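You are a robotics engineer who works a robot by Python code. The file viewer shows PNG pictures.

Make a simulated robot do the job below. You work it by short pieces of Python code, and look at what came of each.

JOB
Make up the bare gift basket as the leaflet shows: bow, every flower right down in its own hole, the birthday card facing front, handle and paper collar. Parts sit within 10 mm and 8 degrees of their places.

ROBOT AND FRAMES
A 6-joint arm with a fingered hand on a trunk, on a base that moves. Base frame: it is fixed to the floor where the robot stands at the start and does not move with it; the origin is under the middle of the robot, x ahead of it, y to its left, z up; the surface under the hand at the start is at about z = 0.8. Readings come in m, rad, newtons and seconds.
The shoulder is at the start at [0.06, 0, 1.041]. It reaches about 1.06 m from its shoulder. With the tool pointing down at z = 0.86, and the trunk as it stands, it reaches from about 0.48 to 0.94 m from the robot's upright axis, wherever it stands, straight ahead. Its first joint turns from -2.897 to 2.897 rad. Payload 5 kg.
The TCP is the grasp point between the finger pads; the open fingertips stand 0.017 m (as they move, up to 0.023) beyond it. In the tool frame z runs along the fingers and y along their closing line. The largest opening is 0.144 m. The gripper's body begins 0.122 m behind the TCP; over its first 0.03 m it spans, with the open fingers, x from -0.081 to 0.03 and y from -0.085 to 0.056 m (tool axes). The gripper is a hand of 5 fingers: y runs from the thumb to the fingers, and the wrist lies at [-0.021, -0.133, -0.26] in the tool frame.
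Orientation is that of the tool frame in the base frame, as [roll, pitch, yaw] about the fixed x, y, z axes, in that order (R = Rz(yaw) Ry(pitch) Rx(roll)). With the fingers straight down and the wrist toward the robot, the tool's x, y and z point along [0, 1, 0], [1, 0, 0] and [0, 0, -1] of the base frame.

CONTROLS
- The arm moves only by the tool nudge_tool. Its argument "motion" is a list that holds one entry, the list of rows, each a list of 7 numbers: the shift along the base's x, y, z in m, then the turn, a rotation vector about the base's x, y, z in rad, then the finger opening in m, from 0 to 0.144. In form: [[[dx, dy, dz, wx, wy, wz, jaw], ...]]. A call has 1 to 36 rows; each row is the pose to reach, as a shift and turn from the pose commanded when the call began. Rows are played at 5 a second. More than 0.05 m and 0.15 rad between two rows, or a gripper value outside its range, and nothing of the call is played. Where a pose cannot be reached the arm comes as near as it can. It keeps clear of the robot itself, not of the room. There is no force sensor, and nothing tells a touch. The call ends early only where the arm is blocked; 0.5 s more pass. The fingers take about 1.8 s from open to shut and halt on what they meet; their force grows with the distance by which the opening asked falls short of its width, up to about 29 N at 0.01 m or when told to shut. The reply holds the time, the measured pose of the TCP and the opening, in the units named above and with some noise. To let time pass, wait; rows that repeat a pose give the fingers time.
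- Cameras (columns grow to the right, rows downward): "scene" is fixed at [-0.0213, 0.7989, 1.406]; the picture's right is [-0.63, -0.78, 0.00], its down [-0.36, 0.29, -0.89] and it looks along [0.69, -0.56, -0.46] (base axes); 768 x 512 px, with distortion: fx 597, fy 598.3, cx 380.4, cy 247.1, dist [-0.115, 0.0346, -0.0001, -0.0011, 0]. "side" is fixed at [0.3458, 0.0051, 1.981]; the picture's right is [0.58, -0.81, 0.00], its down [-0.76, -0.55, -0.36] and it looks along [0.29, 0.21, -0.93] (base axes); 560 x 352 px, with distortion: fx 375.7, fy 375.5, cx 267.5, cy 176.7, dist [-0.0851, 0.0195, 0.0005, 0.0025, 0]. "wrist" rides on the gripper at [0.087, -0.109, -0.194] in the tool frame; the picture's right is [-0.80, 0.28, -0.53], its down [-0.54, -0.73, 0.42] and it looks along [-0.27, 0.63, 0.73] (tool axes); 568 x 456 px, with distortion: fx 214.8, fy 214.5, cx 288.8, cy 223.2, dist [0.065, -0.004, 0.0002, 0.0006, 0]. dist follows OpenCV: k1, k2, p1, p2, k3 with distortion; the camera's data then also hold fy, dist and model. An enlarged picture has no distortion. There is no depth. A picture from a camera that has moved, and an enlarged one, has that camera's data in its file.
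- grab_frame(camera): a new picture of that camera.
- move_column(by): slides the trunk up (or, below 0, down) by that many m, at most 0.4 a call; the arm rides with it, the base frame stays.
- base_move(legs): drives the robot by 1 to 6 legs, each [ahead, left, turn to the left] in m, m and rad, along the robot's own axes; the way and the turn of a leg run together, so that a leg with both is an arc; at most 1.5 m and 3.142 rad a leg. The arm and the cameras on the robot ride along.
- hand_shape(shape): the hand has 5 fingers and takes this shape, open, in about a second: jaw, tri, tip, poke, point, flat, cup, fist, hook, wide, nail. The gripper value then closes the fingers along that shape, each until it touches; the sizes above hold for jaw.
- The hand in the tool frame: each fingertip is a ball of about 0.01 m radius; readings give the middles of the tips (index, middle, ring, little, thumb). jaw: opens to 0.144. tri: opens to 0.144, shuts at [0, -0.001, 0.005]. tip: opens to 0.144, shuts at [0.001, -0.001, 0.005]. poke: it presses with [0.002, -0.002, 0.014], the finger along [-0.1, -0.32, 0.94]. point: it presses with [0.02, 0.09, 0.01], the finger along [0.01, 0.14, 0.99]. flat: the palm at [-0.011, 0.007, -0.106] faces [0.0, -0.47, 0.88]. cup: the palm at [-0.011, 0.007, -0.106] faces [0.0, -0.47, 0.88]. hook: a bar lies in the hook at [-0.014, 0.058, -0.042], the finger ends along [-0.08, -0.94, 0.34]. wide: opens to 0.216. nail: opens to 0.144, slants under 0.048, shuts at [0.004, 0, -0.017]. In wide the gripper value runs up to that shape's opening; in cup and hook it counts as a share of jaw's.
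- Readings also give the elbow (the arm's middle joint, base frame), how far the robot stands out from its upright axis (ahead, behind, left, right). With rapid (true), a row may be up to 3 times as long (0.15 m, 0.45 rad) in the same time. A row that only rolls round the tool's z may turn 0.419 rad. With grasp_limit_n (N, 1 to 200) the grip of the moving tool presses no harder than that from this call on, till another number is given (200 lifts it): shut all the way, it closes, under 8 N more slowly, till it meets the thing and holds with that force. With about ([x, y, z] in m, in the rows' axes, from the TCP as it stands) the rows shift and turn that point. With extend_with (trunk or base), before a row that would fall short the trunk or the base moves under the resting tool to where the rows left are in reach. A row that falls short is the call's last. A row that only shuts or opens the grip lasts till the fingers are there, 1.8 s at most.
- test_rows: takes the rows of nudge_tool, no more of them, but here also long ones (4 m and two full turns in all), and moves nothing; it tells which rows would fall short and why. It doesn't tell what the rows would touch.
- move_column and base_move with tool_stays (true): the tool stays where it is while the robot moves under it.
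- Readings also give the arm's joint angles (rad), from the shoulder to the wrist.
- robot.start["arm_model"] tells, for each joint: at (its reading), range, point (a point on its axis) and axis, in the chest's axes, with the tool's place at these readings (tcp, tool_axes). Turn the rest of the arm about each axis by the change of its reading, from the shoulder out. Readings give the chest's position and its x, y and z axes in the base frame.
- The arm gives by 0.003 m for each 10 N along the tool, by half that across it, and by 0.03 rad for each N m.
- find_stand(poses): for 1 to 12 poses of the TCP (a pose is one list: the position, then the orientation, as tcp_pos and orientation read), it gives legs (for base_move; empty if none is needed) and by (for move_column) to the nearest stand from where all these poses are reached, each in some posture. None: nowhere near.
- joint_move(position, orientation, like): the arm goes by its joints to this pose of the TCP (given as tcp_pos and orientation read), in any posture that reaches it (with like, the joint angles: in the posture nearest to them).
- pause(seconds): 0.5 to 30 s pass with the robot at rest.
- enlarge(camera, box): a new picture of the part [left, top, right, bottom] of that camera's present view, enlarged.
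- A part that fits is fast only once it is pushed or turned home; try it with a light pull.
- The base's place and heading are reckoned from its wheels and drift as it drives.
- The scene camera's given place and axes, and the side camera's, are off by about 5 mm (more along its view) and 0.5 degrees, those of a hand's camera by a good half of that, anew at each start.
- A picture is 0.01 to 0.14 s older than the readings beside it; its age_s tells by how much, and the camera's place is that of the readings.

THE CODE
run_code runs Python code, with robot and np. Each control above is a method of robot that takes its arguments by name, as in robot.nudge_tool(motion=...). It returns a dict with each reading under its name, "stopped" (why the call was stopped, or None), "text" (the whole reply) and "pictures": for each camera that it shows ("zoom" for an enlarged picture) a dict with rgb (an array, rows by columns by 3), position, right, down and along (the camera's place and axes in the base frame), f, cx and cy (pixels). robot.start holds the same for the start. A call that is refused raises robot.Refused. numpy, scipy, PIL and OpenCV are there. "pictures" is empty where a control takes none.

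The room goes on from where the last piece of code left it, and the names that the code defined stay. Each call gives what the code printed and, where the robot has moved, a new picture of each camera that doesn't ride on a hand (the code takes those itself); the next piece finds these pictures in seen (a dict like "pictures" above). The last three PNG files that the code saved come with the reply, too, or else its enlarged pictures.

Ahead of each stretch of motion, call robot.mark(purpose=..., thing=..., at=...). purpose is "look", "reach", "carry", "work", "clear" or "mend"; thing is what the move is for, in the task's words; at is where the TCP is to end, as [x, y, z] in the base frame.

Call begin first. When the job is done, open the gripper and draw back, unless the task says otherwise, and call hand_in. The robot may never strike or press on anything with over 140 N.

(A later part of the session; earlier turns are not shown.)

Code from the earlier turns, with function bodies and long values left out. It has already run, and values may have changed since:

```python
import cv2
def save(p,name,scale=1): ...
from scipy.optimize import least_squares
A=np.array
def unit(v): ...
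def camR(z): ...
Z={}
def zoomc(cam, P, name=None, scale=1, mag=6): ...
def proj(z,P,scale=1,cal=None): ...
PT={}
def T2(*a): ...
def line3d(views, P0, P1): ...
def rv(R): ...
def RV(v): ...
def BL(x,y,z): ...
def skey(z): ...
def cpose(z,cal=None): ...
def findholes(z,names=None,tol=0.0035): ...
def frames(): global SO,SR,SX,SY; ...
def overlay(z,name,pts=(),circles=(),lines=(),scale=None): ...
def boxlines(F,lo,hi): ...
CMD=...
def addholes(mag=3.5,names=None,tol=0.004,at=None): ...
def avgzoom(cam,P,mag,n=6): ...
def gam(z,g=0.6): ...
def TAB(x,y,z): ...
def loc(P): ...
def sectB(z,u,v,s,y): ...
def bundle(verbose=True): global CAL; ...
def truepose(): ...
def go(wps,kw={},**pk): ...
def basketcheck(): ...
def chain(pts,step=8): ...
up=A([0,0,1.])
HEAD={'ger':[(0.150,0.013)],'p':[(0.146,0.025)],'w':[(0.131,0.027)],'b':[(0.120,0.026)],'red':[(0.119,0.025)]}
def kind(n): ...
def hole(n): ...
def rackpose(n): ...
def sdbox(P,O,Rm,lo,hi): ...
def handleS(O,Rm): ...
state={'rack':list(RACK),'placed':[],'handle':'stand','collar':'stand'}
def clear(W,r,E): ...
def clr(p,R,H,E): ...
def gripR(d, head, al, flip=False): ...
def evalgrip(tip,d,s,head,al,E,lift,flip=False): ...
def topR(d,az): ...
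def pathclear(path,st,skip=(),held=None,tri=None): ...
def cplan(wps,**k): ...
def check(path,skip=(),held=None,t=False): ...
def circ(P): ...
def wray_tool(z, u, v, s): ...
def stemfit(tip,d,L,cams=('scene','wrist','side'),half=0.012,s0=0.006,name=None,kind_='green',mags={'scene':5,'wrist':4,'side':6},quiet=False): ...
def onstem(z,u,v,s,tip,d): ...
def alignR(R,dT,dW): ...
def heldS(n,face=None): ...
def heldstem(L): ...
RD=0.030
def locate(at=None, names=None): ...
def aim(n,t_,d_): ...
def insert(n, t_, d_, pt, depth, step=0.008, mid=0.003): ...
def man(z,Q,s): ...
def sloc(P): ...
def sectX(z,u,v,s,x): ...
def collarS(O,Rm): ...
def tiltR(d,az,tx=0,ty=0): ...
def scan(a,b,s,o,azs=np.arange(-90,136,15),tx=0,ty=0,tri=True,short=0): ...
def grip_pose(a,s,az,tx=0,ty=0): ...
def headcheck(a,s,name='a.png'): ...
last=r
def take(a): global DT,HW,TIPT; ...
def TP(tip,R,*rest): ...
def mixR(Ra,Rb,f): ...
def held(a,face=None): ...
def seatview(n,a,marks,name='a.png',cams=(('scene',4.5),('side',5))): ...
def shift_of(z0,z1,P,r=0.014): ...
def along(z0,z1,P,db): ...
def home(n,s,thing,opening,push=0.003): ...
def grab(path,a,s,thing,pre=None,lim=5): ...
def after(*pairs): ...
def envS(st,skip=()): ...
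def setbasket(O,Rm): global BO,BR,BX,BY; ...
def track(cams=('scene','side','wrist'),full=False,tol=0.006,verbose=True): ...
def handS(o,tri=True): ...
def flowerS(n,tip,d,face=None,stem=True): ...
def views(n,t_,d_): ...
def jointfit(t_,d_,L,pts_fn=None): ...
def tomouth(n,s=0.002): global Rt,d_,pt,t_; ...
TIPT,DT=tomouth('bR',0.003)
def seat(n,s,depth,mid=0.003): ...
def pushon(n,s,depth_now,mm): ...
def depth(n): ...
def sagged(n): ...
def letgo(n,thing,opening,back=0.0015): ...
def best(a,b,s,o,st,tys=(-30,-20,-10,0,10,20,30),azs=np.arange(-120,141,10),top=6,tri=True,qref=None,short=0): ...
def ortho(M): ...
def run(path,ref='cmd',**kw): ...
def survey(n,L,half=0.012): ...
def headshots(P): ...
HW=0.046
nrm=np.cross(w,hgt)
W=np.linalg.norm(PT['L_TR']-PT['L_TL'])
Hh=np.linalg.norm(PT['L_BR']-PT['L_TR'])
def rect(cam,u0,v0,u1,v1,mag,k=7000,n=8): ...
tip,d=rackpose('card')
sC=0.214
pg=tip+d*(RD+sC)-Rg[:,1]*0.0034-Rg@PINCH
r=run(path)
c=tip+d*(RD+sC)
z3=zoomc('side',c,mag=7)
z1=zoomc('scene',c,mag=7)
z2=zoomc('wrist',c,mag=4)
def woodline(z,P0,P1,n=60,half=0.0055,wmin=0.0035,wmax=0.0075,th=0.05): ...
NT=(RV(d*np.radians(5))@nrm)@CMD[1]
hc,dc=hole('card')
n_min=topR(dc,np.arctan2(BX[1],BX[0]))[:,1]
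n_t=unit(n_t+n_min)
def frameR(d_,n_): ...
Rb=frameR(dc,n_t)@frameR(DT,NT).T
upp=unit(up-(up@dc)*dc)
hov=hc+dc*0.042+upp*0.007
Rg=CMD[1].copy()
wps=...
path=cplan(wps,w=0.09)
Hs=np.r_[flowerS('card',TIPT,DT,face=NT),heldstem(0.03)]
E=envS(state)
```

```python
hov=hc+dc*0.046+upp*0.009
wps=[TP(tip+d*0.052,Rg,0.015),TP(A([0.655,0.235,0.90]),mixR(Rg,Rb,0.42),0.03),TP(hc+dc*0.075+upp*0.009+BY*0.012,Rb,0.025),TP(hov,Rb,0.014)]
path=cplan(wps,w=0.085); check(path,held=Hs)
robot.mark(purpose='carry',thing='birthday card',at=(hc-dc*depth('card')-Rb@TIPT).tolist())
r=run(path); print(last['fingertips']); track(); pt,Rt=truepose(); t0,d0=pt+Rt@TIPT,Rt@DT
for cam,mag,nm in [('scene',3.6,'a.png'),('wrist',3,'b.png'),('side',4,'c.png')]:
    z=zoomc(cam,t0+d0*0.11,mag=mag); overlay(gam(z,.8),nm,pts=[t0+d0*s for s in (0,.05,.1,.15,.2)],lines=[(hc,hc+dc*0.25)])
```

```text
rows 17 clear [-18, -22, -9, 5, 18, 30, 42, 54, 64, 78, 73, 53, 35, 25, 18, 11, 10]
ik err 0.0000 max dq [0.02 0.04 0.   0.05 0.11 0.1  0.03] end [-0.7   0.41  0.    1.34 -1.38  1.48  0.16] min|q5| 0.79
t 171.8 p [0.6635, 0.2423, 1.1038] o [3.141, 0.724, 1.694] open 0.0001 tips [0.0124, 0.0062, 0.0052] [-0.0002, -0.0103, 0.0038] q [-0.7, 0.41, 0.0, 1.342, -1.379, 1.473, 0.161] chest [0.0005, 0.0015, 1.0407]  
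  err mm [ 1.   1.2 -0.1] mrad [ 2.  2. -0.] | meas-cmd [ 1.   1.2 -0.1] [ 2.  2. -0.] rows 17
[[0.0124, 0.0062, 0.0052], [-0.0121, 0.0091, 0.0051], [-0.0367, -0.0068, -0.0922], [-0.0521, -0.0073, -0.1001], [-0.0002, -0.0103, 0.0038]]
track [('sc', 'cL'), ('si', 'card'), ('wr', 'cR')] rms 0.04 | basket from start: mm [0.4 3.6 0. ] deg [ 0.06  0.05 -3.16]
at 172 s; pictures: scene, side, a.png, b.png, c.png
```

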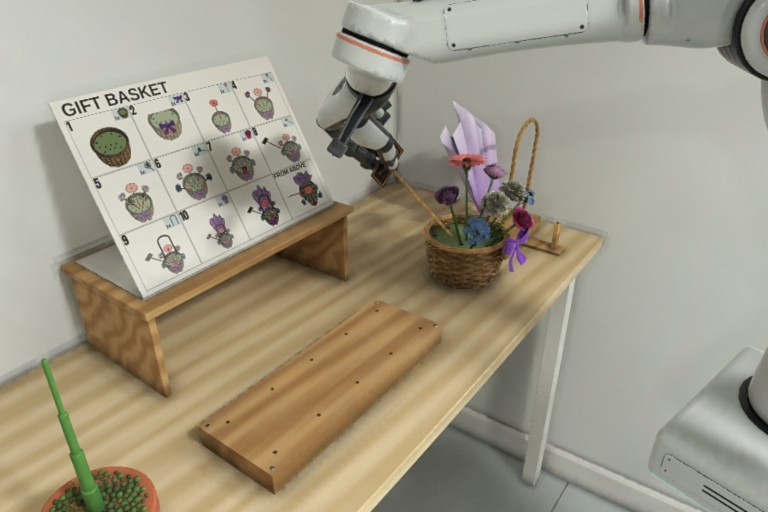

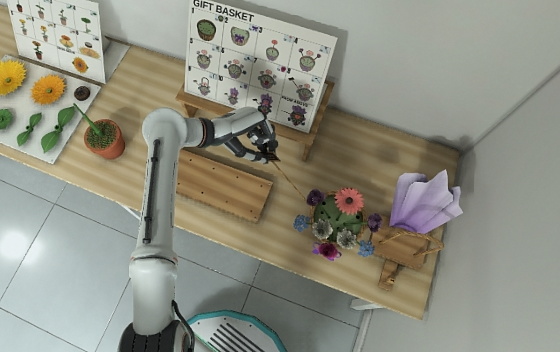

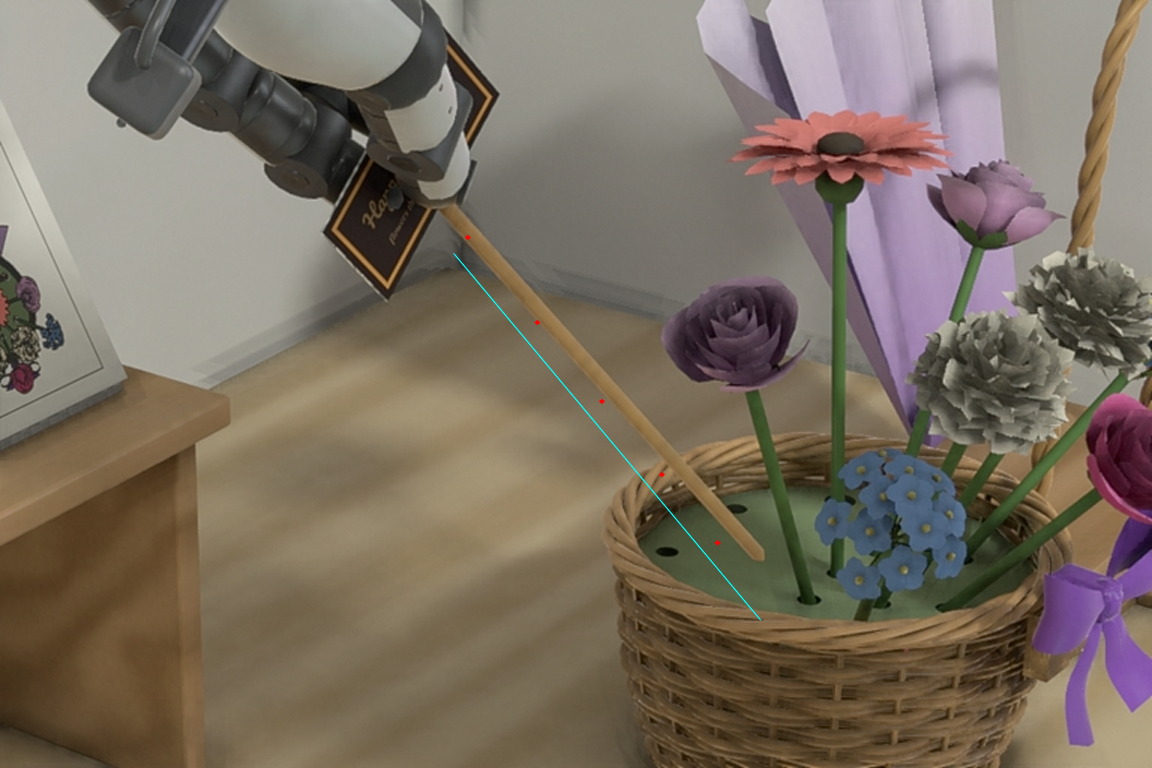

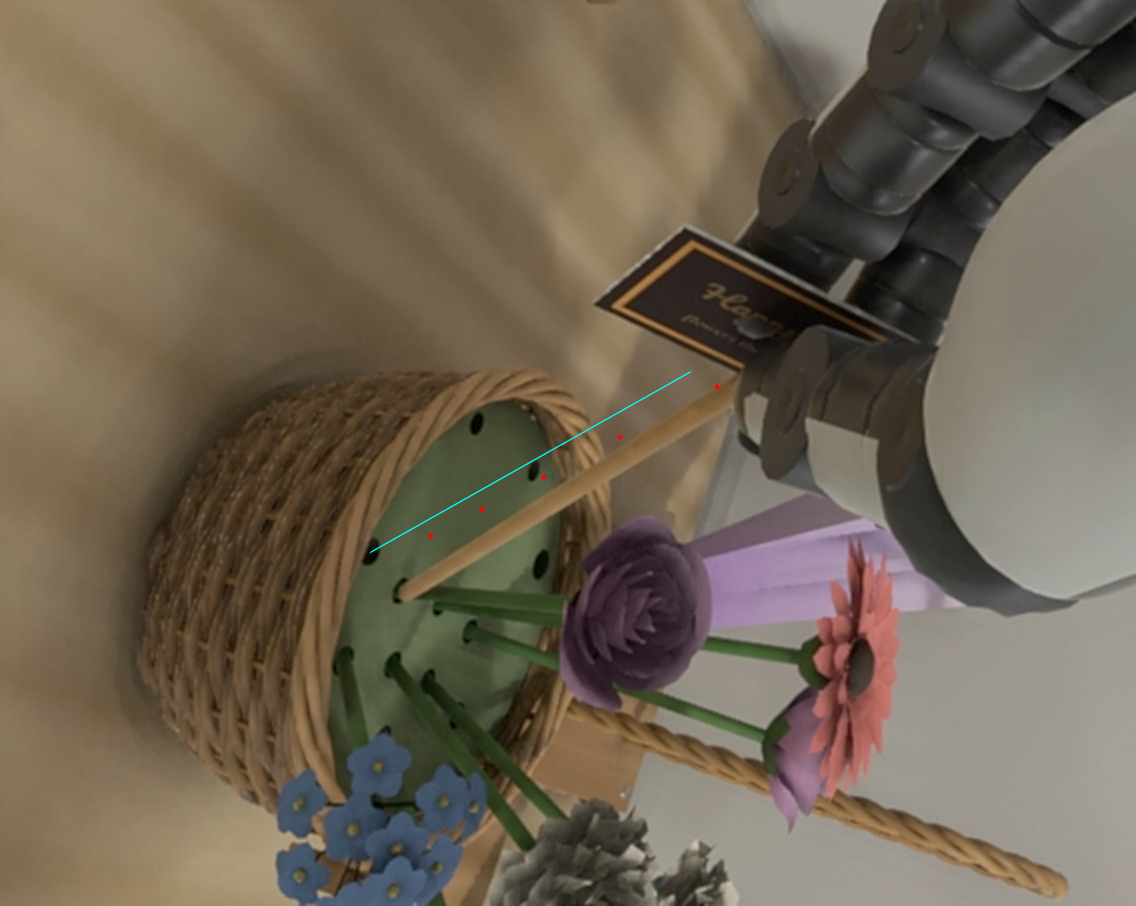

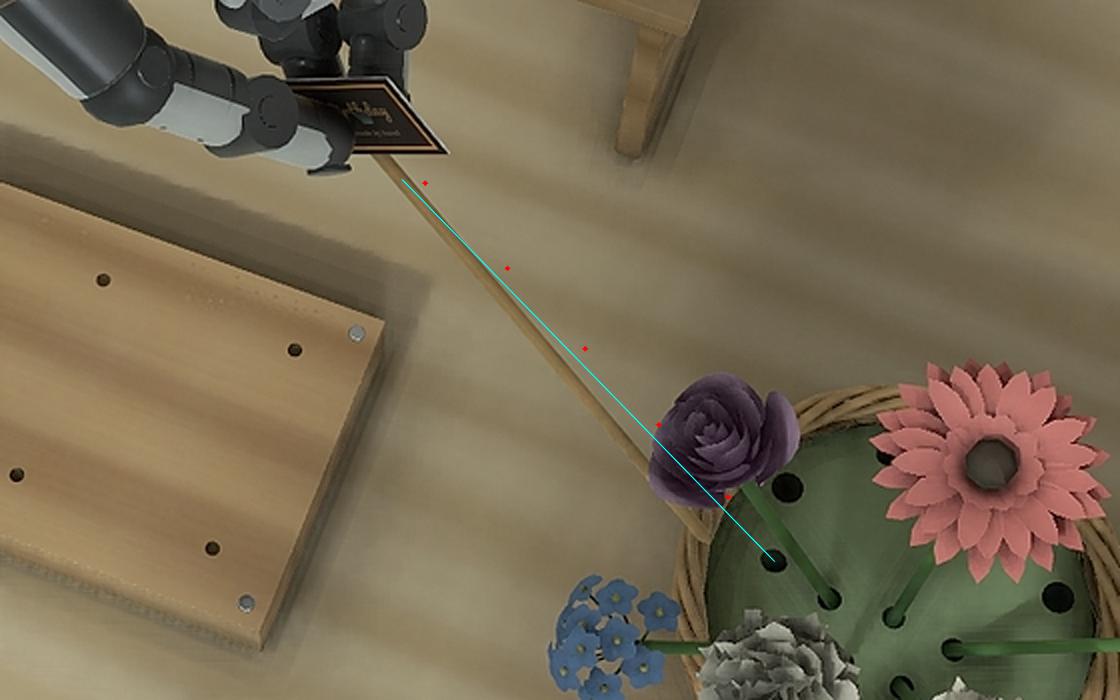

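```python
zs={cam:avgzoom(cam,t0+d0*0.11,mag,4) for cam,mag in [('scene',3.6),('wrist',3),('side',4)]}
T,e=T2((zs['scene'],760,558,1.5),(zs['wrist'],405,597,2),(zs['side'],709,541,2)); print('tip',loc(T),e)
P0,P1,e=line3d([man(zs['scene'],[(760,558),(450,210)],1.5),man(zs['wrist'],[(405,597),(735,388)],2),man(zs['side'],[(709,541),(381,156)],2)],T,T+d0*0.2); print(loc(P0),loc(P1),e)
def woodline(z,P0,P1,n=60,half=0.0055,dia=0.0052,tolw=0.0007):
    im=cv2.GaussianBlur(z['rgb'].astype(np.float32),(0,0),1)
    a,b=proj(z,P0),proj(z,P1); t=unit(b-a); nn=A([-t[1],t[0]]); o,_=cpose(z); pts=[];ws=[]
    for s in np.linspace(0,1,n):
        P=P0+(P1-P0)*s; c=proj(z,P); k=z['f']/((P-o)@camR(z)[:,2]); L=half*k+2
        ss=np.arange(-L,L,0.25); xy=c+ss[:,None]*nn
        if xy.min()<4 or xy[:,0].max()>im.shape[1]-5 or xy[:,1].max()>im.shape[0]-5: continue
        v=np.mean([cv2.remap(im,(xy+t*q)[None,:,0].astype(np.float32),(xy+t*q)[None,:,1].astype(np.float32),cv2.INTER_LINEAR)[0] for q in np.arange(-3,4)],0)
        g=np.linalg.norm(np.gradient(v,axis=0),axis=1)*4; best_=None; w0,w1=int((dia-tolw)*k*4),min(int((dia+tolw)*k*4*1.1)+1,len(ss)-3)
        for w in range(w0,w1):
            m=np.sqrt(g[:-w]*g[w:]); i=m.argmax()
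            if best_ is None or m[i]>best_[0]: best_=(m[i],i,w)
        if best_ is None: continue
        m,i,w=best_; col=v[i+w//2]
        if m<2.0 or w in(w0,w1-1) or (col[0]-col[2])/(col.mean()+10)<0.45: continue
        pts.append(c+nn*(ss[i]+ss[i+w])/2); ws.append(w*0.25/k)
    return A(pts),A(ws)
d_=unit(P1-P0); t_,d_=jointfit(P0,d_,0.205,pts_fn=woodline); pt,Rt=truepose()
print('true-cmd',np.round((pt-CMD[0])*1000,1)); aim('card',t_,d_); print('in hand tip',((t_-pt)@Rt*1000).round(1),d_@Rt)
def cardS(t_,d_,n_):
    F=frameR(d_,n_); return {k:t_+F@A([-0.0034,y,RD+0.2166+zz]) for k,y,zz in[('TL',.0367,.0183),('TR',-.0367,.0183),('BR',-.0367,-.0183),('BL',.0367,-.0183)]}
Cc=cardS(t_,d_,Rt@NT); ctr=np.mean(list(Cc.values()),0)
for cam,mag,nm in [('scene',8,'a.png'),('wrist',4,'b.png'),('side',9,'c.png')]:
    z=avgzoom(cam,ctr,mag,4); Z['cc_'+cam]=z; overlay(gam(z,.8),nm,pts=list(Cc.values()))
```

```text
tip [-12.   75.6  39.8] 1.6
[-11.8  75.8  39.6] [ 13.9 207.7 188.3] 0.46512423363991395
   scene 58 px rms 0.91   wrist 60 px rms 0.22   side 41 px rms 0.13 holes ['cR'] station [-0.1 -0.3  0.1  1.5 -0.4 -0.5]
true-cmd [ 1.4  1.6 -0.3]
tip above hole 46.0 mm, off [-17.6  -4.2   5.2] angle 3.8 deg
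in hand tip [ -0.3 -15.8 251.8] [ 0.0078  0.0652 -0.9978]
at 172 s; pictures: a.png, b.png, c.png
```

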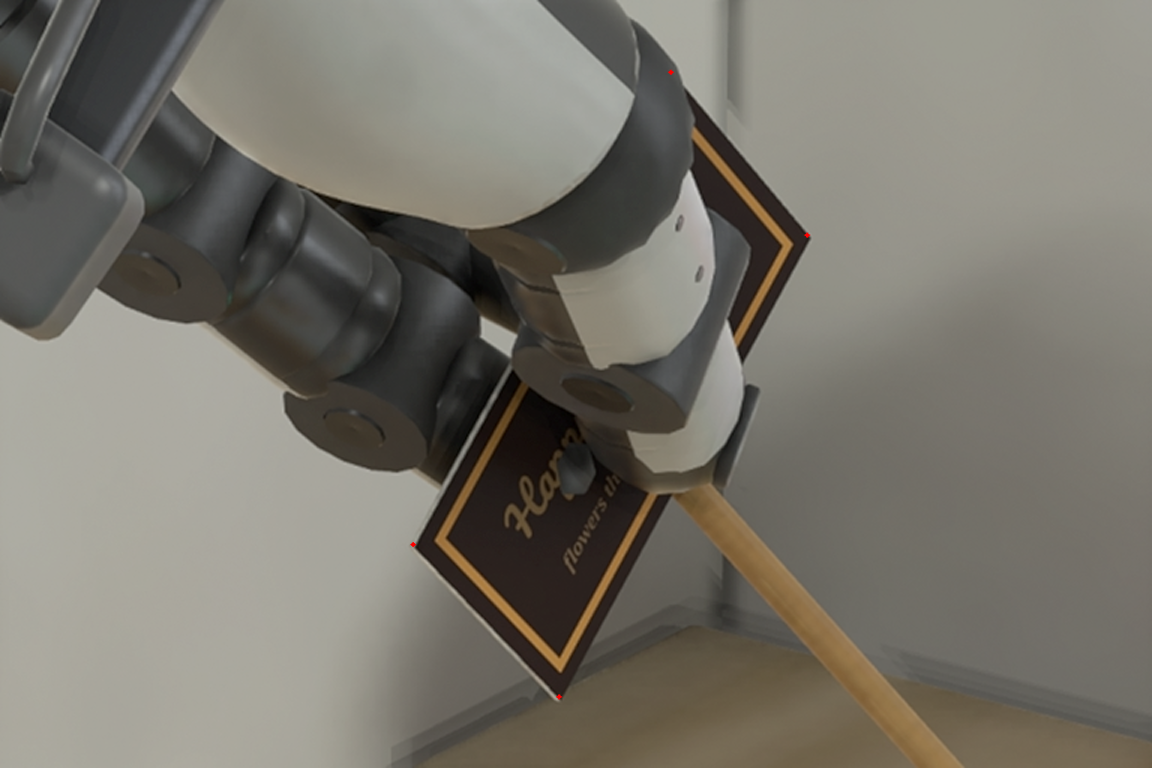

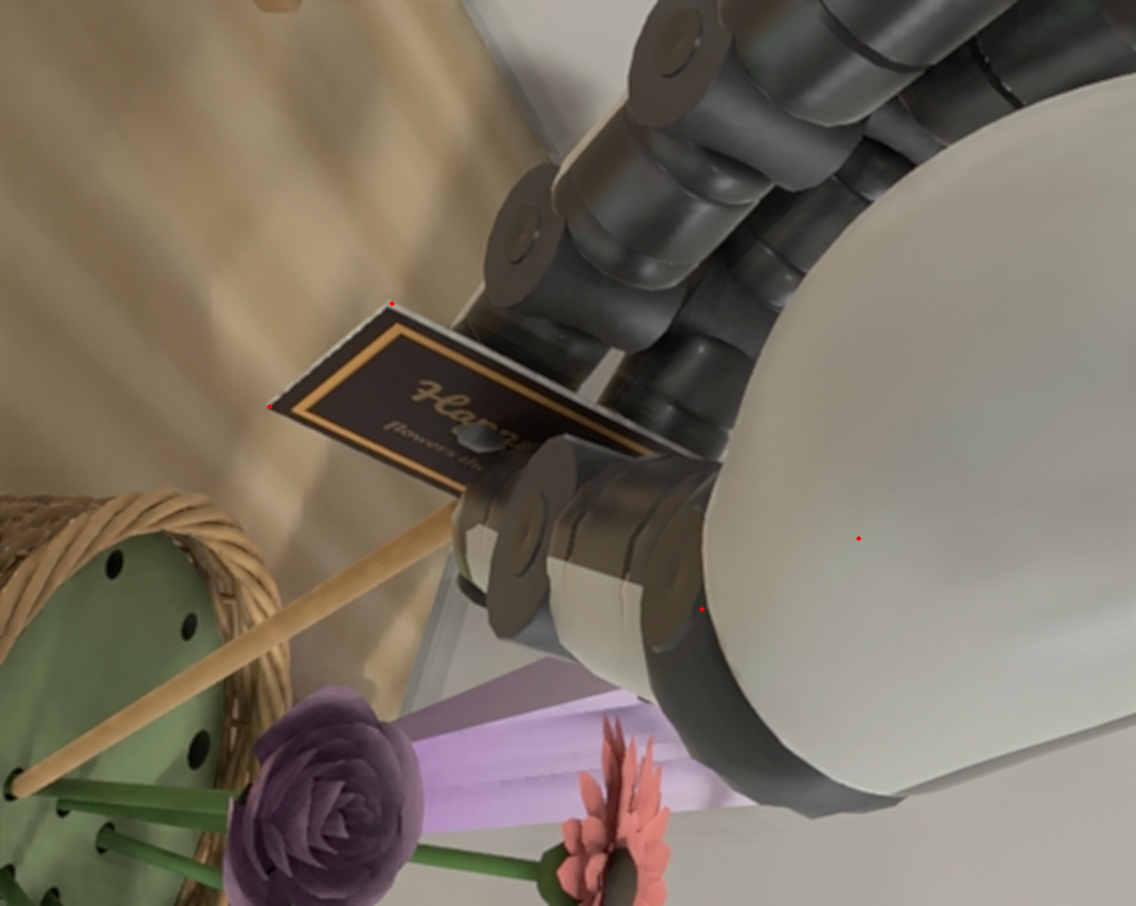

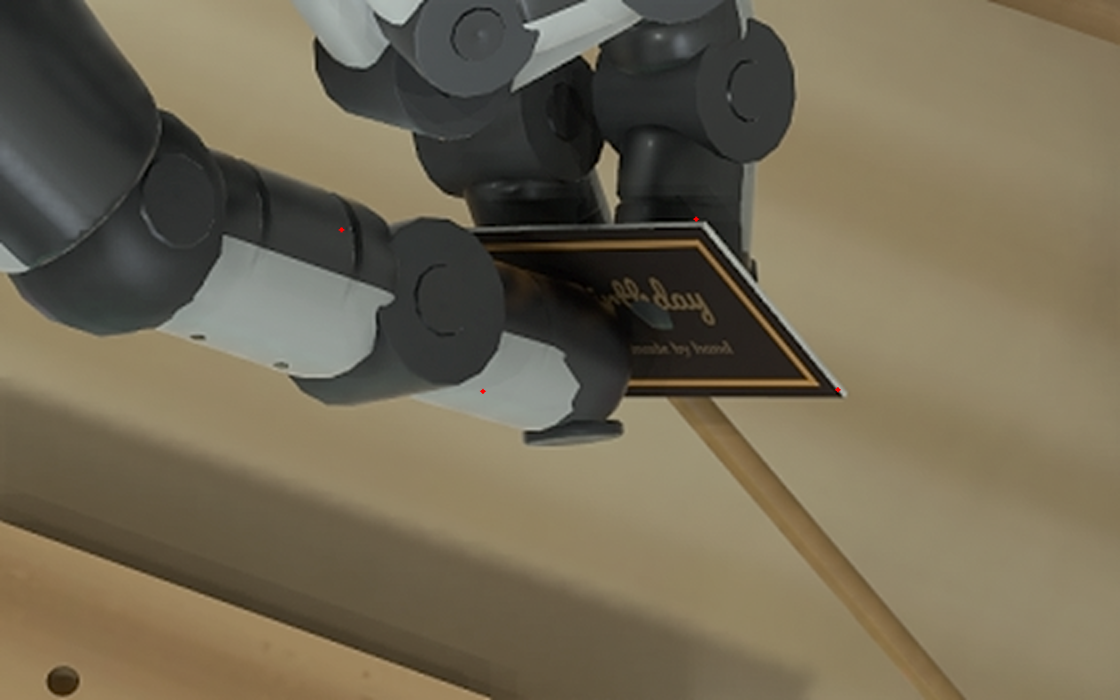

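```python
obs=[('scene','TL',415,545,1.5),('scene','BL',561,699,1.5),('scene','BR',808,236,1.5),('wrist','TL',392,307,2),('wrist','BL',271,408,2),('side','TR',704,227,2),('side','BR',843,397,2)]
def f(x):
    n_=RV(d_*x[0])@(Rt@NT); Cc=cardS(t_+d_*x[1]+n_*x[2]+np.cross(d_,n_)*x[3],d_,n_)
    return np.ravel([proj(Z['cc_'+c],Cc[k],s)-A([u,v]) for c,k,u,v,s in obs])
s=least_squares(f,np.zeros(4),x_scale=[.01,.001,.001,.001]); print(np.degrees(s.x[0]),s.x[1:]*1000,s.fun.round(1))
n_=RV(d_*s.x[0])@(Rt@NT); NT=n_@Rt
dR=frameR(dc,n_t)@frameR(d_,n_).T; print(np.degrees(rv(dR)))
hc,dc=hole('card')
Pc=lambda tp: CMD[0]+(tp+dR@(pt-t_)-pt)
TT,DD=(t_-pt)@Rt,d_@Rt
path=cplan([(Pc(hc+dc*0.032+upp*0.005),dR@CMD[1],0,0.009),(Pc(hc+dc*0.005+upp*0.0012),dR@CMD[1],0,0.008)],blend=0.5,ease=1.5)
E=envS(state)
for p,R,j in path:
    Rr=R@CMD[1].T@Rt; tp=p+(pt-CMD[0])+Rr@TT; dd=Rr@DD; S=A([tp+dd*q for q in np.arange(0,.2,.003)]); S=S[(S-BO)@BR[:,2]>0.012]
    print(loc(tp),round(float(clear(S,np.full(len(S),.0026),E).min())*1000,1))
```

```text
-0.3918191590279645 [-1.1825  0.2377 -0.4699] [ 1.3  0.6  1.1 -1.3  4.5  0.9 -0.5 -1.8 -1.3 -0.7 -1.4 -2.8  1.  -2.3]
[ 0.6248 -2.5692  2.6938]
[-8.9 74.2 37.2] 7.9
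[-0.8 69.5 30.7] 4.4
[ 3.8 65.  24. ] 2.7
[ 3.9 60.9 17.9] 1.8
[ 3.5 56.8 11.8] 0.7
[ 3.1 53.3  6.4] -0.2
[ 3.  52.   4.5] -0.5
at 172 s; pictures: none, as the robot has not moved
```

```python
r=run(path); track(); pt,Rt=truepose()
t_,d_=jointfit(pt+Rt@TT,Rt@DD,0.2,pts_fn=woodline); pt,Rt=truepose(); aim('card',t_,d_); print('in hand tip',((t_-pt)@Rt*1000).round(1),d_@Rt)
hc,dc=hole('card'); ims=[]
for cam,mag in [('wrist',8),('side',10)]:
    z=avgzoom(cam,hc+dc*0.018,mag,4); overlay(gam(z,.75),'a.png' if cam=='wrist' else 'b.png',pts=[t_+d_*q for q in(0,.02,.04)],lines=[(hc,hc+dc*.1)],scale=1.8)
```

```text
t 173.4 p [0.6651, 0.2197, 1.0701] o [3.082, 0.724, 1.699] open 0.0001 tips [0.0124, 0.0062, 0.0052] [-0.0002, -0.0103, 0.0038] q [-0.67, 0.346, 0.0, 1.531, -1.396, 1.295, 0.33] chest [0.0005, 0.0014, 1.0407]  
  err mm [-0.9  1.1  0.1] mrad [-3.  3. -3.] | meas-cmd [-0.9  1.1  0.1] [-3.  3. -3.] rows 7
track [('sc', 'cL'), ('sc', 'cR')] rms 0.00 | basket from start: mm [0.4 3.6 0. ] deg [ 0.06  0.05 -3.16]
   scene 57 px rms 0.52   wrist 60 px rms 0.58   side 43 px rms 1.30 holes [] station [-0.2 -0.3  0.1  0.3 -0.3 -0.3]
tip above hole 5.1 mm, off [-1.8 -2.2  2.1] angle 0.4 deg
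in hand tip [ -0.9 -14.2 251.9] [ 0.0079  0.0656 -0.9978]
at 173 s; pictures: scene, side, a.png, b.png
```

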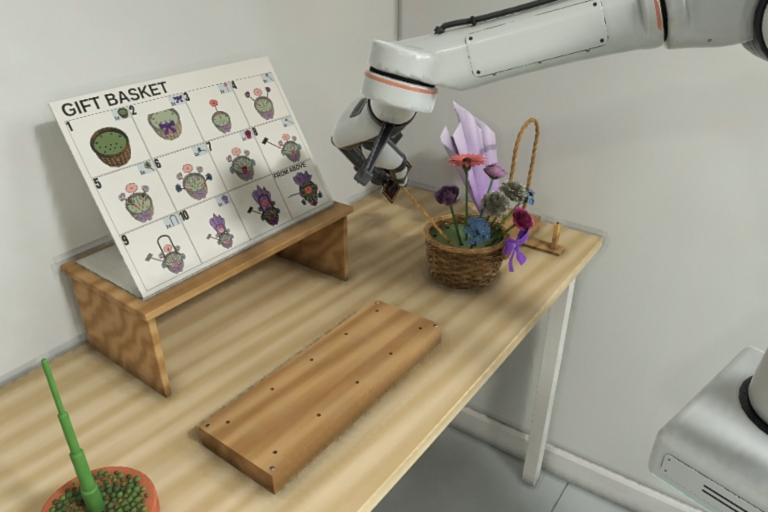

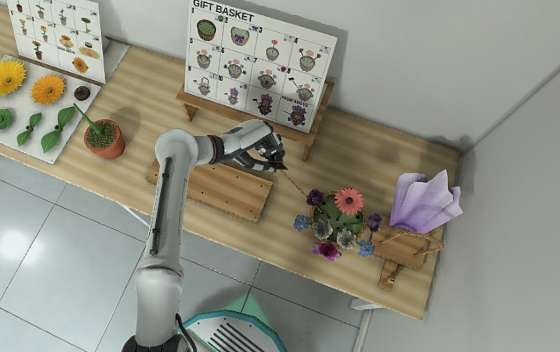

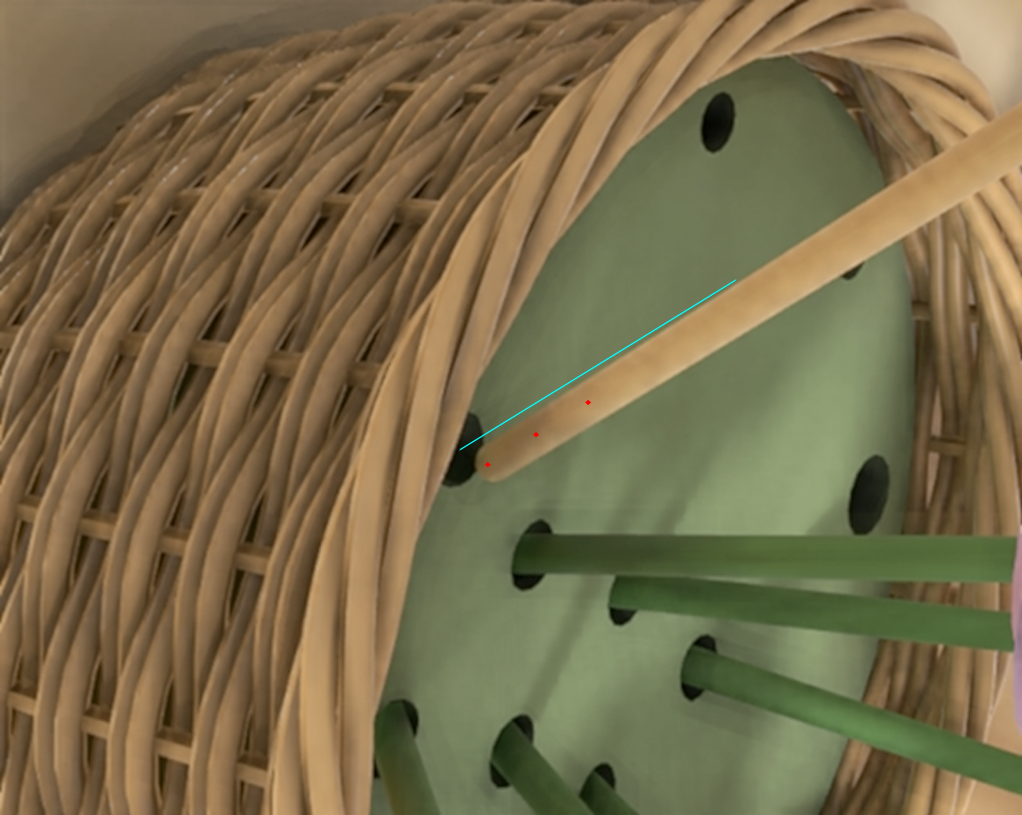

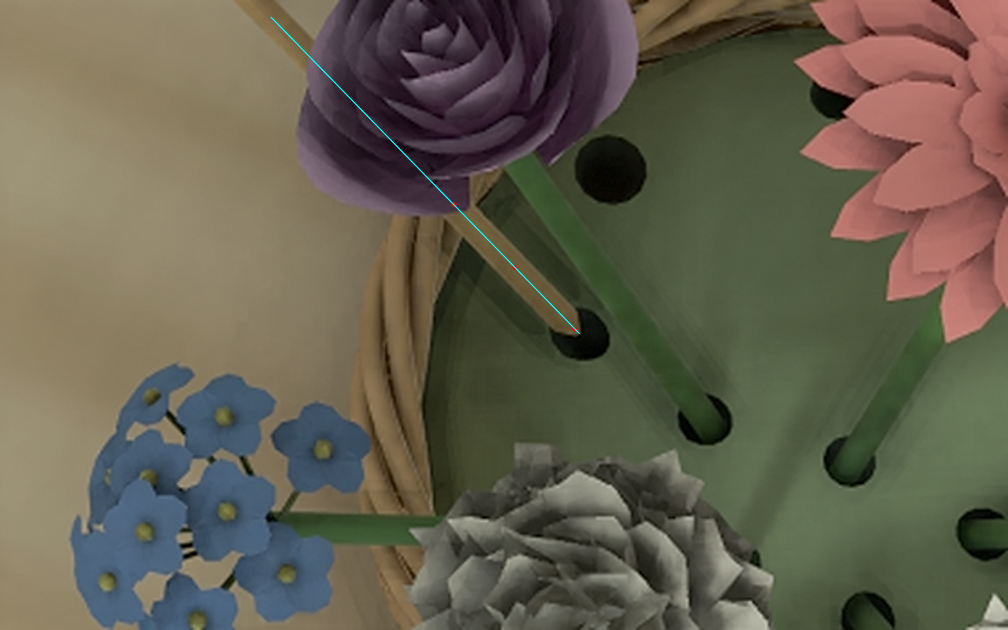

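```python
TT,DD=(t_-pt)@Rt,d_@Rt
dR=alignR(np.eye(3),d_,dc)
Pc=lambda tp: CMD[0]+(tp+dR@(pt-t_)-pt)
path=cplan([(Pc(hc+dc*0.004+upp*0.0004),dR@CMD[1],0,0.002),(Pc(hc-dc*0.006+upp*0.0004),dR@CMD[1],0,0.004)],blend=0.3,ease=1.2); print(len(path))
r=run(path); track(); pt,Rt=truepose()
t1,d1=jointfit(pt+Rt@TT+Rt@DD*0.04,Rt@DD,0.16,pts_fn=woodline); t1=t1-d1*0.04; pt,Rt=truepose(); aim('card',t1,d1); print('in hand tip',((t1-pt)@Rt*1000).round(1),d1@Rt)
for cam,mag in [('wrist',8),('side',10)]:
    z=avgzoom(cam,hc+dc*0.018,mag,4); overlay(gam(z,.75),'a.png' if cam=='wrist' else 'b.png',pts=[t1+d1*q for q in(0,.02,.04)],lines=[(hc,hc+dc*.1)],scale=1.5)
```

```text
5
t 174.6 p [0.6673, 0.2115, 1.0614] o [3.076, 0.718, 1.696] open 0.0001 tips [0.0124, 0.0062, 0.0052] [-0.0002, -0.0103, 0.0038] q [-0.66, 0.339, 0.0, 1.562, -1.398, 1.264, 0.365] chest [0.0006, 0.0013, 1.0407]  
  err mm [ 0.  -0.8  0.7] mrad [-3.  1. -5.] | meas-cmd [ 0.  -0.8  0.7] [-3.  1. -5.] rows 5
track [('sc', 'cL'), ('sc', 'cR')] rms 0.01 | basket from start: mm [0.4 3.6 0. ] deg [ 0.06  0.05 -3.16]
   scene 58 px rms 0.26   wrist 59 px rms 1.73   side 41 px rms 0.08 holes [] station [-0.4 -1.3  0.1  1.9 -0.9  0.1]
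tip above hole -7.0 mm, off [-0.1 -1.   0.8] angle 0.0 deg
in hand tip [ -1.3 -16.  252.1] [ 0.0092  0.0658 -0.9978]
at 175 s; pictures: scene, side, a.png, b.png
```

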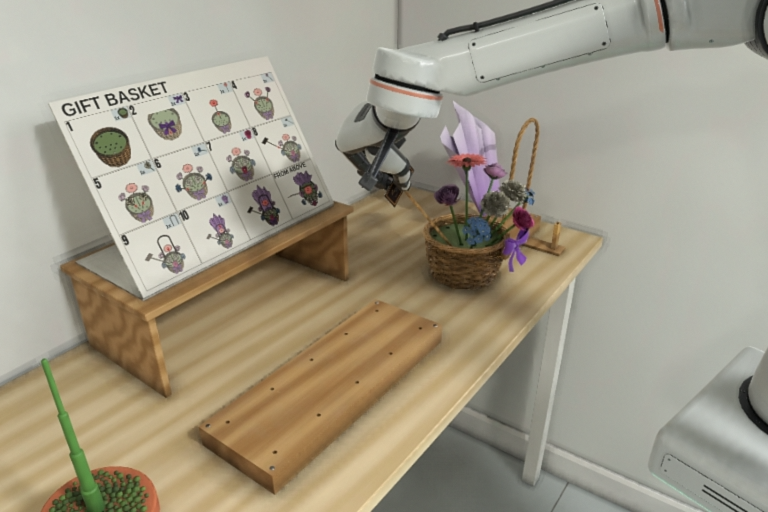

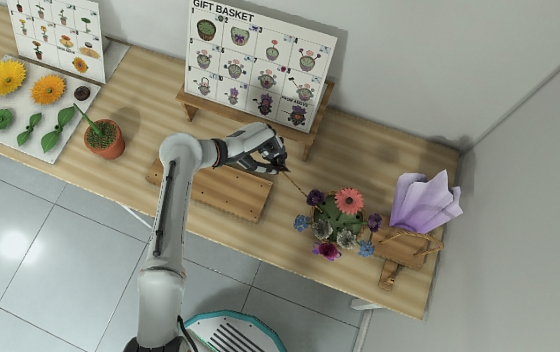

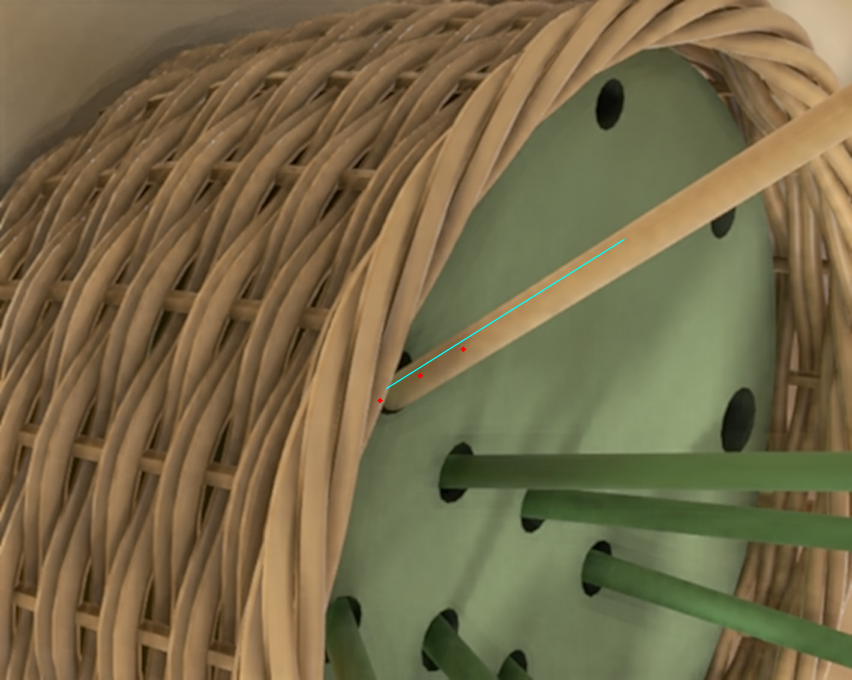

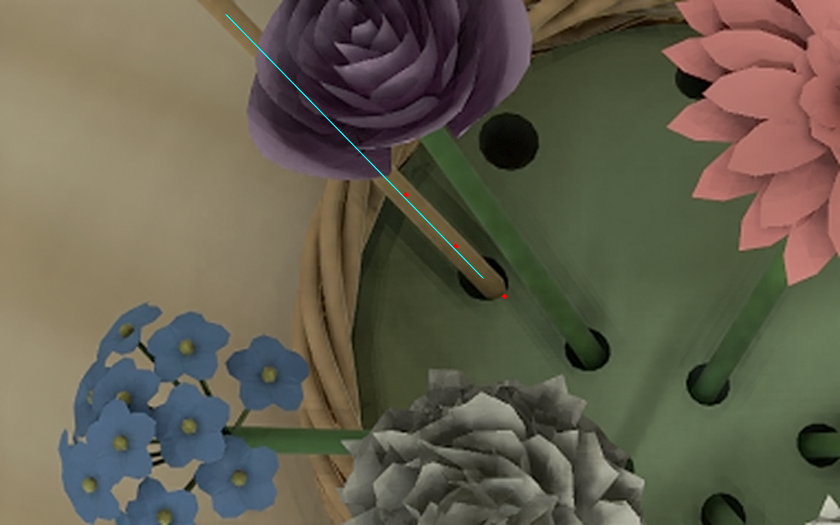

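```python
t_,d_=t1,d1
def platepose(show=None):
    # plate corners from the fixed cameras: shift along the stick
    pass
Pin=t_+d_*(RD+0.2166)+np.cross(d_,Rt@NT)*0.027-(Rt@NT)*0.004
z0=zoomc('wrist',Pin,mag=5); c0=proj(z0,Pin); PinT=(Pin-pt)@Rt
tgt=CMD[0]+(hc-dc*0.048+upp*0.0003-t_)
path=cplan([(tgt,CMD[1],0,0.008)],ease=1.5); print(len(path))
r=run(path,grasp_limit_n=5); track(); pt,Rt=truepose()
z1=zoomc('wrist',pt+Rt@PinT,mag=5)
save(np.hstack([z0['rgb'],z1['rgb']]),'a.png')
sft,v=shift_of(z0,z1,Pin); sft=sft-A([z1['cx']-z0['cx'],z1['cy']-z0['cy']]); e=proj(z0,Pin+d_*0.001)-c0; print('slip in hand mm %.1f (%.2f)'%(sft@e/(e@e),v),sft,e)
t1,d1=jointfit(pt+Rt@TT+Rt@DD*0.08,Rt@DD,0.12,pts_fn=woodline); t1=t1-d1*0.08; aim('card',t1,d1); print(last['fingertips'])
```

```text
7
t 176.3 p [0.6704, 0.1867, 1.0297] o [3.074, 0.719, 1.695] open 0.0001 tips [0.0121, 0.007, 0.0056] [-0.0002, -0.0103, 0.0038] q [-0.618, 0.328, 0.0, 1.656, -1.417, 1.173, 0.459] chest [0.0005, 0.0013, 1.0407]  
  err mm [-0.2  0.7  0.3] mrad [-3. -0. -5.] | meas-cmd [-0.2  0.7  0.3] [-3. -0. -5.] rows 7
track [('sc', 'cL'), ('sc', 'cR')] rms 0.01 | basket from start: mm [0.4 3.6 0. ] deg [ 0.06  0.05 -3.16]
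slip in hand mm 0.9 (0.92) [ 0.776  -3.0757] [ 2.1353 -1.634 ]
   scene 59 px rms 0.29   wrist 60 px rms 1.82   side 34 px rms 0.06 holes [] station [-0.2 -0.3  0.1  0.8 -0.5  0.1]
tip above hole -47.2 mm, off [ 0.1 -0.9  0.8] angle 0.3 deg
[[0.0121, 0.007, 0.0056], [-0.0129, 0.0079, 0.0051], [-0.035, -0.0068, -0.0924], [-0.0528, -0.0083, -0.0995], [-0.0002, -0.0103, 0.0038]]
at 176 s; pictures: scene, side, a.png
```

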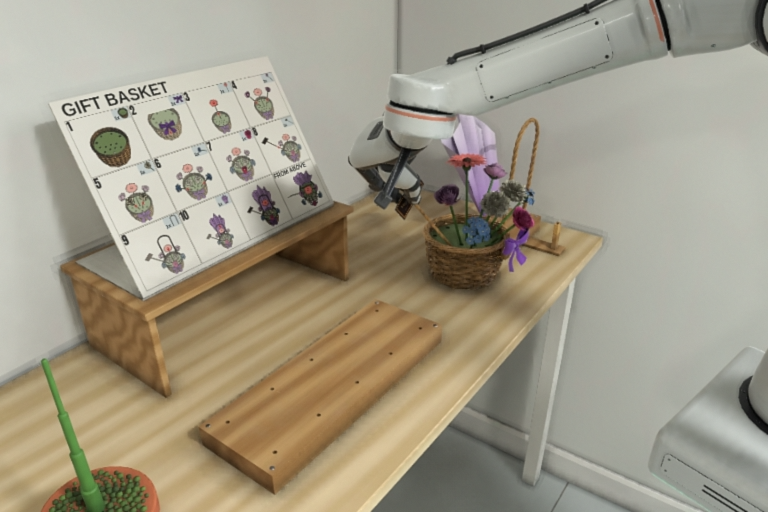

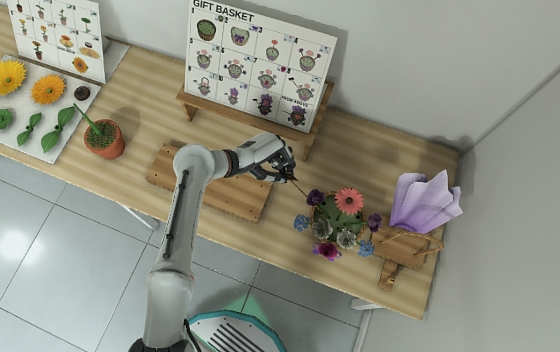

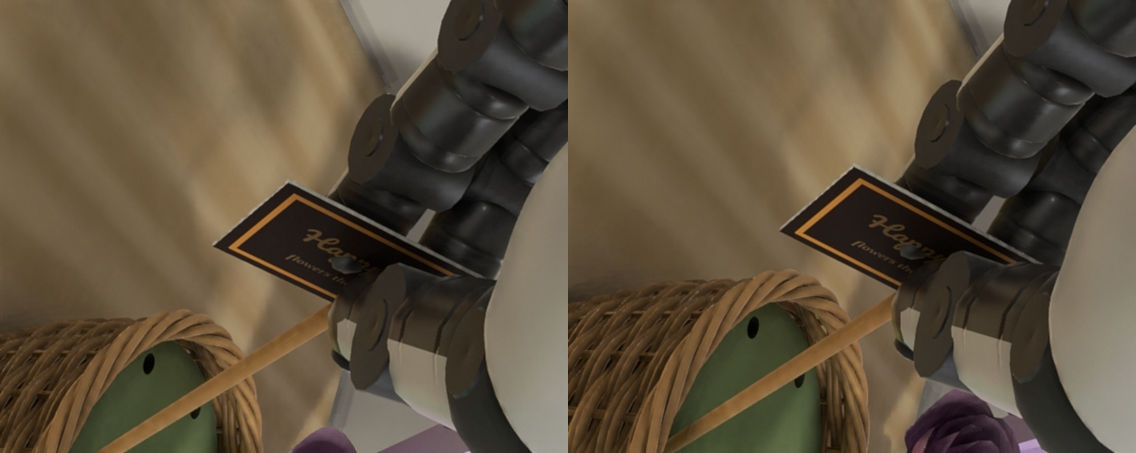

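```python
t_,d_=t1,d1
Cc=cardS(t_,d_,Rt@NT); ctr=np.mean(list(Cc.values()),0)
for cam,mag,nm in [('scene',9,'a.png'),('wrist',4,'b.png'),('side',9,'c.png')]:
    z=avgzoom(cam,ctr,mag,4); Z['cc_'+cam]=z; overlay(gam(z,.8),nm,pts=list(Cc.values()))
print(np.degrees(rv(frameR(dc,n_t)@frameR(d_,Rt@NT).T))@frameR(dc,n_t))
```

```text
[ 0.2776 -0.0071  0.3383]
at 176 s; pictures: a.png, b.png, c.png
```

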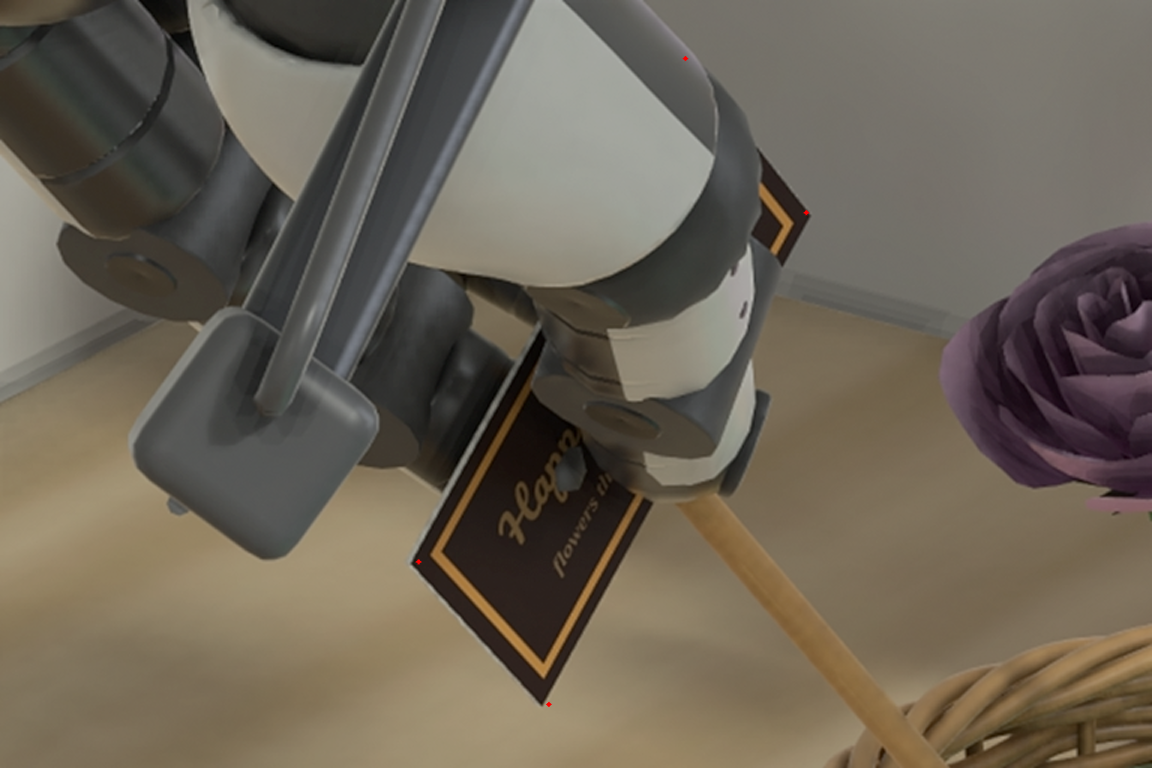

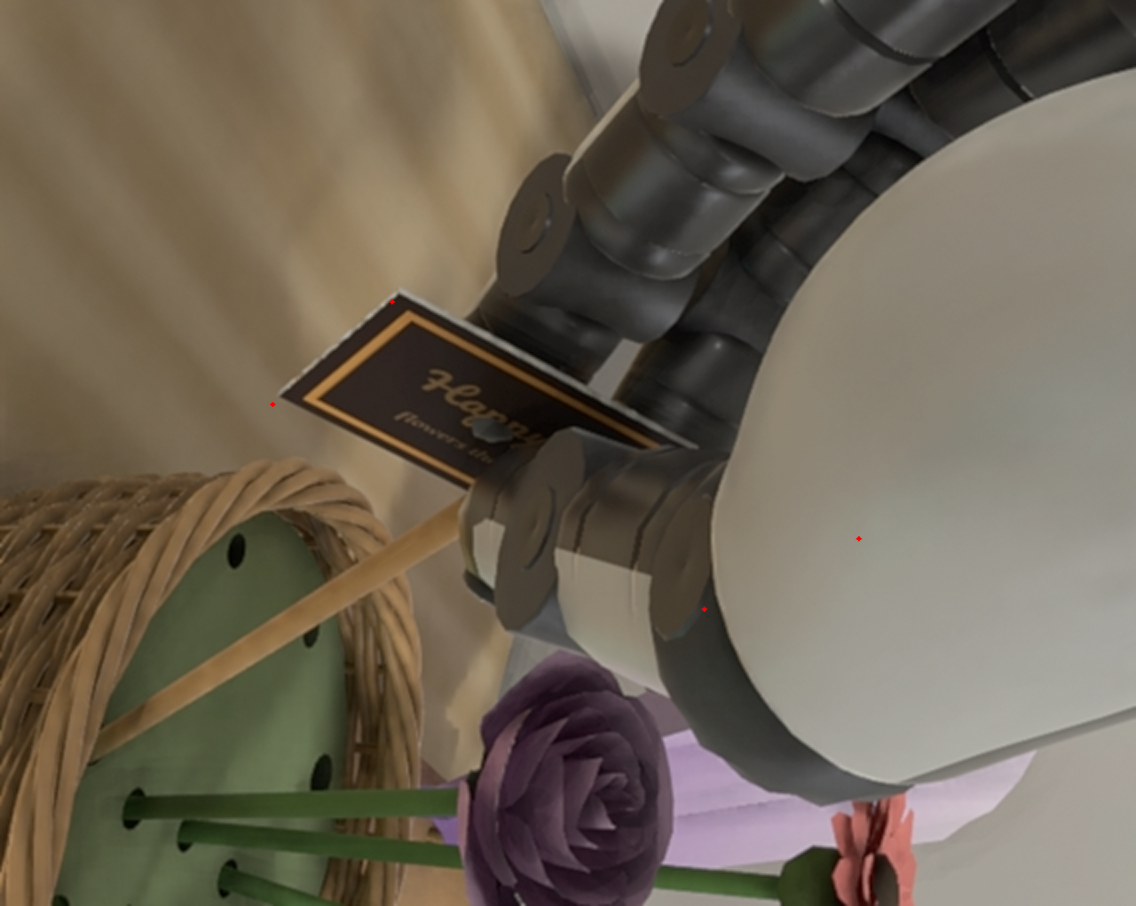

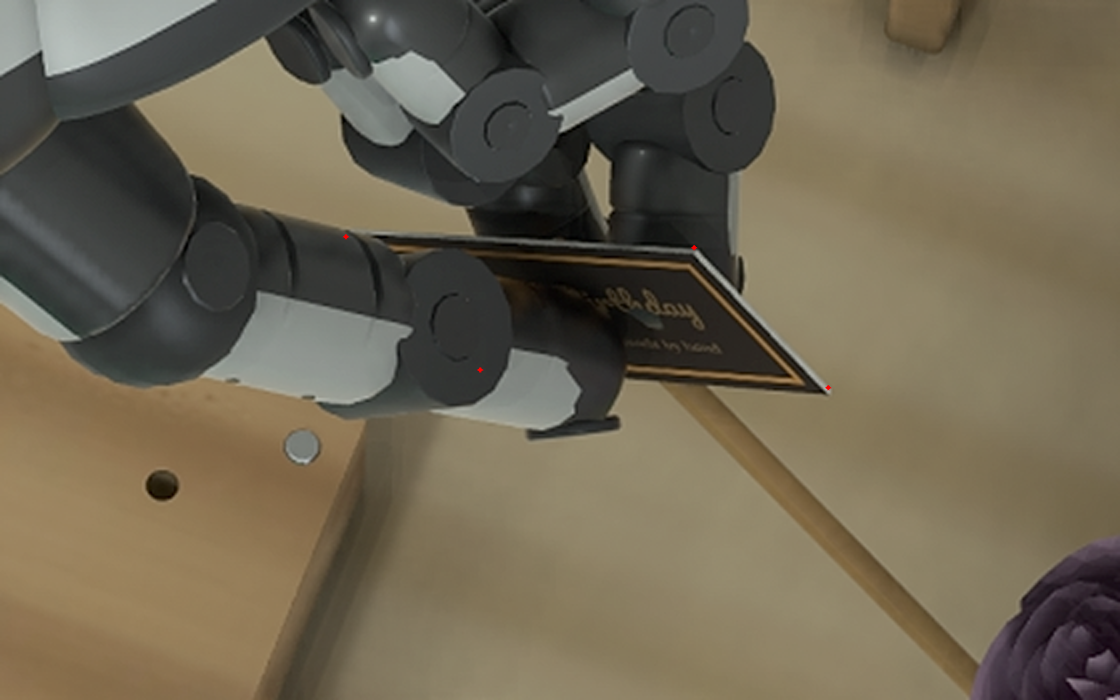

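```python
obs=[('scene','TL',413,564,1.5),('scene','BL',543,707,1.5),('scene','BR',810,214,1.5),('wrist','TL',401,294,2),('wrist','BL',281,397,2),('side','TR',693,253,2),('side','BR',826,394,2)]
def fitcard(obs,n0):
    def f(x):
        n_=RV(d_*x[0])@n0; Cc=cardS(t_+d_*x[1]+n_*x[2]+np.cross(d_,n_)*x[3],d_,n_)
        return np.ravel([proj(Z['cc_'+c],Cc[k],s)-A([u,v]) for c,k,u,v,s in obs])
    s=least_squares(f,np.zeros(4),x_scale=[.01,.001,.001,.001]); print('turn',np.degrees(s.x[0]).round(1),'along,n,w',(s.x[1:]*1000).round(1),s.fun.round(1))
    n_=RV(d_*s.x[0])@n0; print('to target (n,w,d) deg',(np.degrees(rv(frameR(dc,n_t)@frameR(d_,n_).T))@frameR(dc,n_t)).round(1),'depth',-(t_+d_*s.x[1]-hc)@dc); return n_,s.x
n_,x=fitcard(obs,Rt@NT)
# leaflet top view: heads and card as my model has them
a=rect('scene',W*0.75,Hh-0.10,W,Hh,6); im=cv2.resize(a,None,fx=2,fy=2,interpolation=cv2.INTER_CUBIC)
def px(P): l=loc(P); return (int(2*(443.5-l[1]*1.706)),int(2*(454.6-l[0]*1.706)))
for n in ['ger','pL','pR','wL','wR','bL','bR','red']:
    h,db=hole(n); cv2.circle(im,px(h+db*(RD+HEAD[kind(n)][0][0]-depth(n))),4,(0,255,255),-1); cv2.circle(im,px(h),3,(255,255,0),-1)
for k,P in cardS(hc-dc*0.046,dc,n_t).items(): cv2.circle(im,px(P),3,(255,0,0),-1)
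for n in ['hL','hR','cL','cR','card']: cv2.circle(im,px(PT[n]),3,(255,255,0),-1)
save(im[300:],'a.png'); print(HEAD)
```

```text
turn -1.6 along,n,w [-0.3  0.2 -0.2] [-1.3 -4.8 -1.  -5.3  2.3 -0.3 -6.4  0.4 -5.6  0.3  0.2 -0.3  1.4 -1.4]
to target (n,w,d) deg [ 0.3 -0.   1.9] depth 0.04755104973892948
{'ger': [(0.157, 0.01)], 'p': [(0.146, 0.025)], 'w': [(0.133, 0.027)], 'b': [(0.123, 0.026)], 'red': [(0.118, 0.025)]}
at 176 s; pictures: a.png
```

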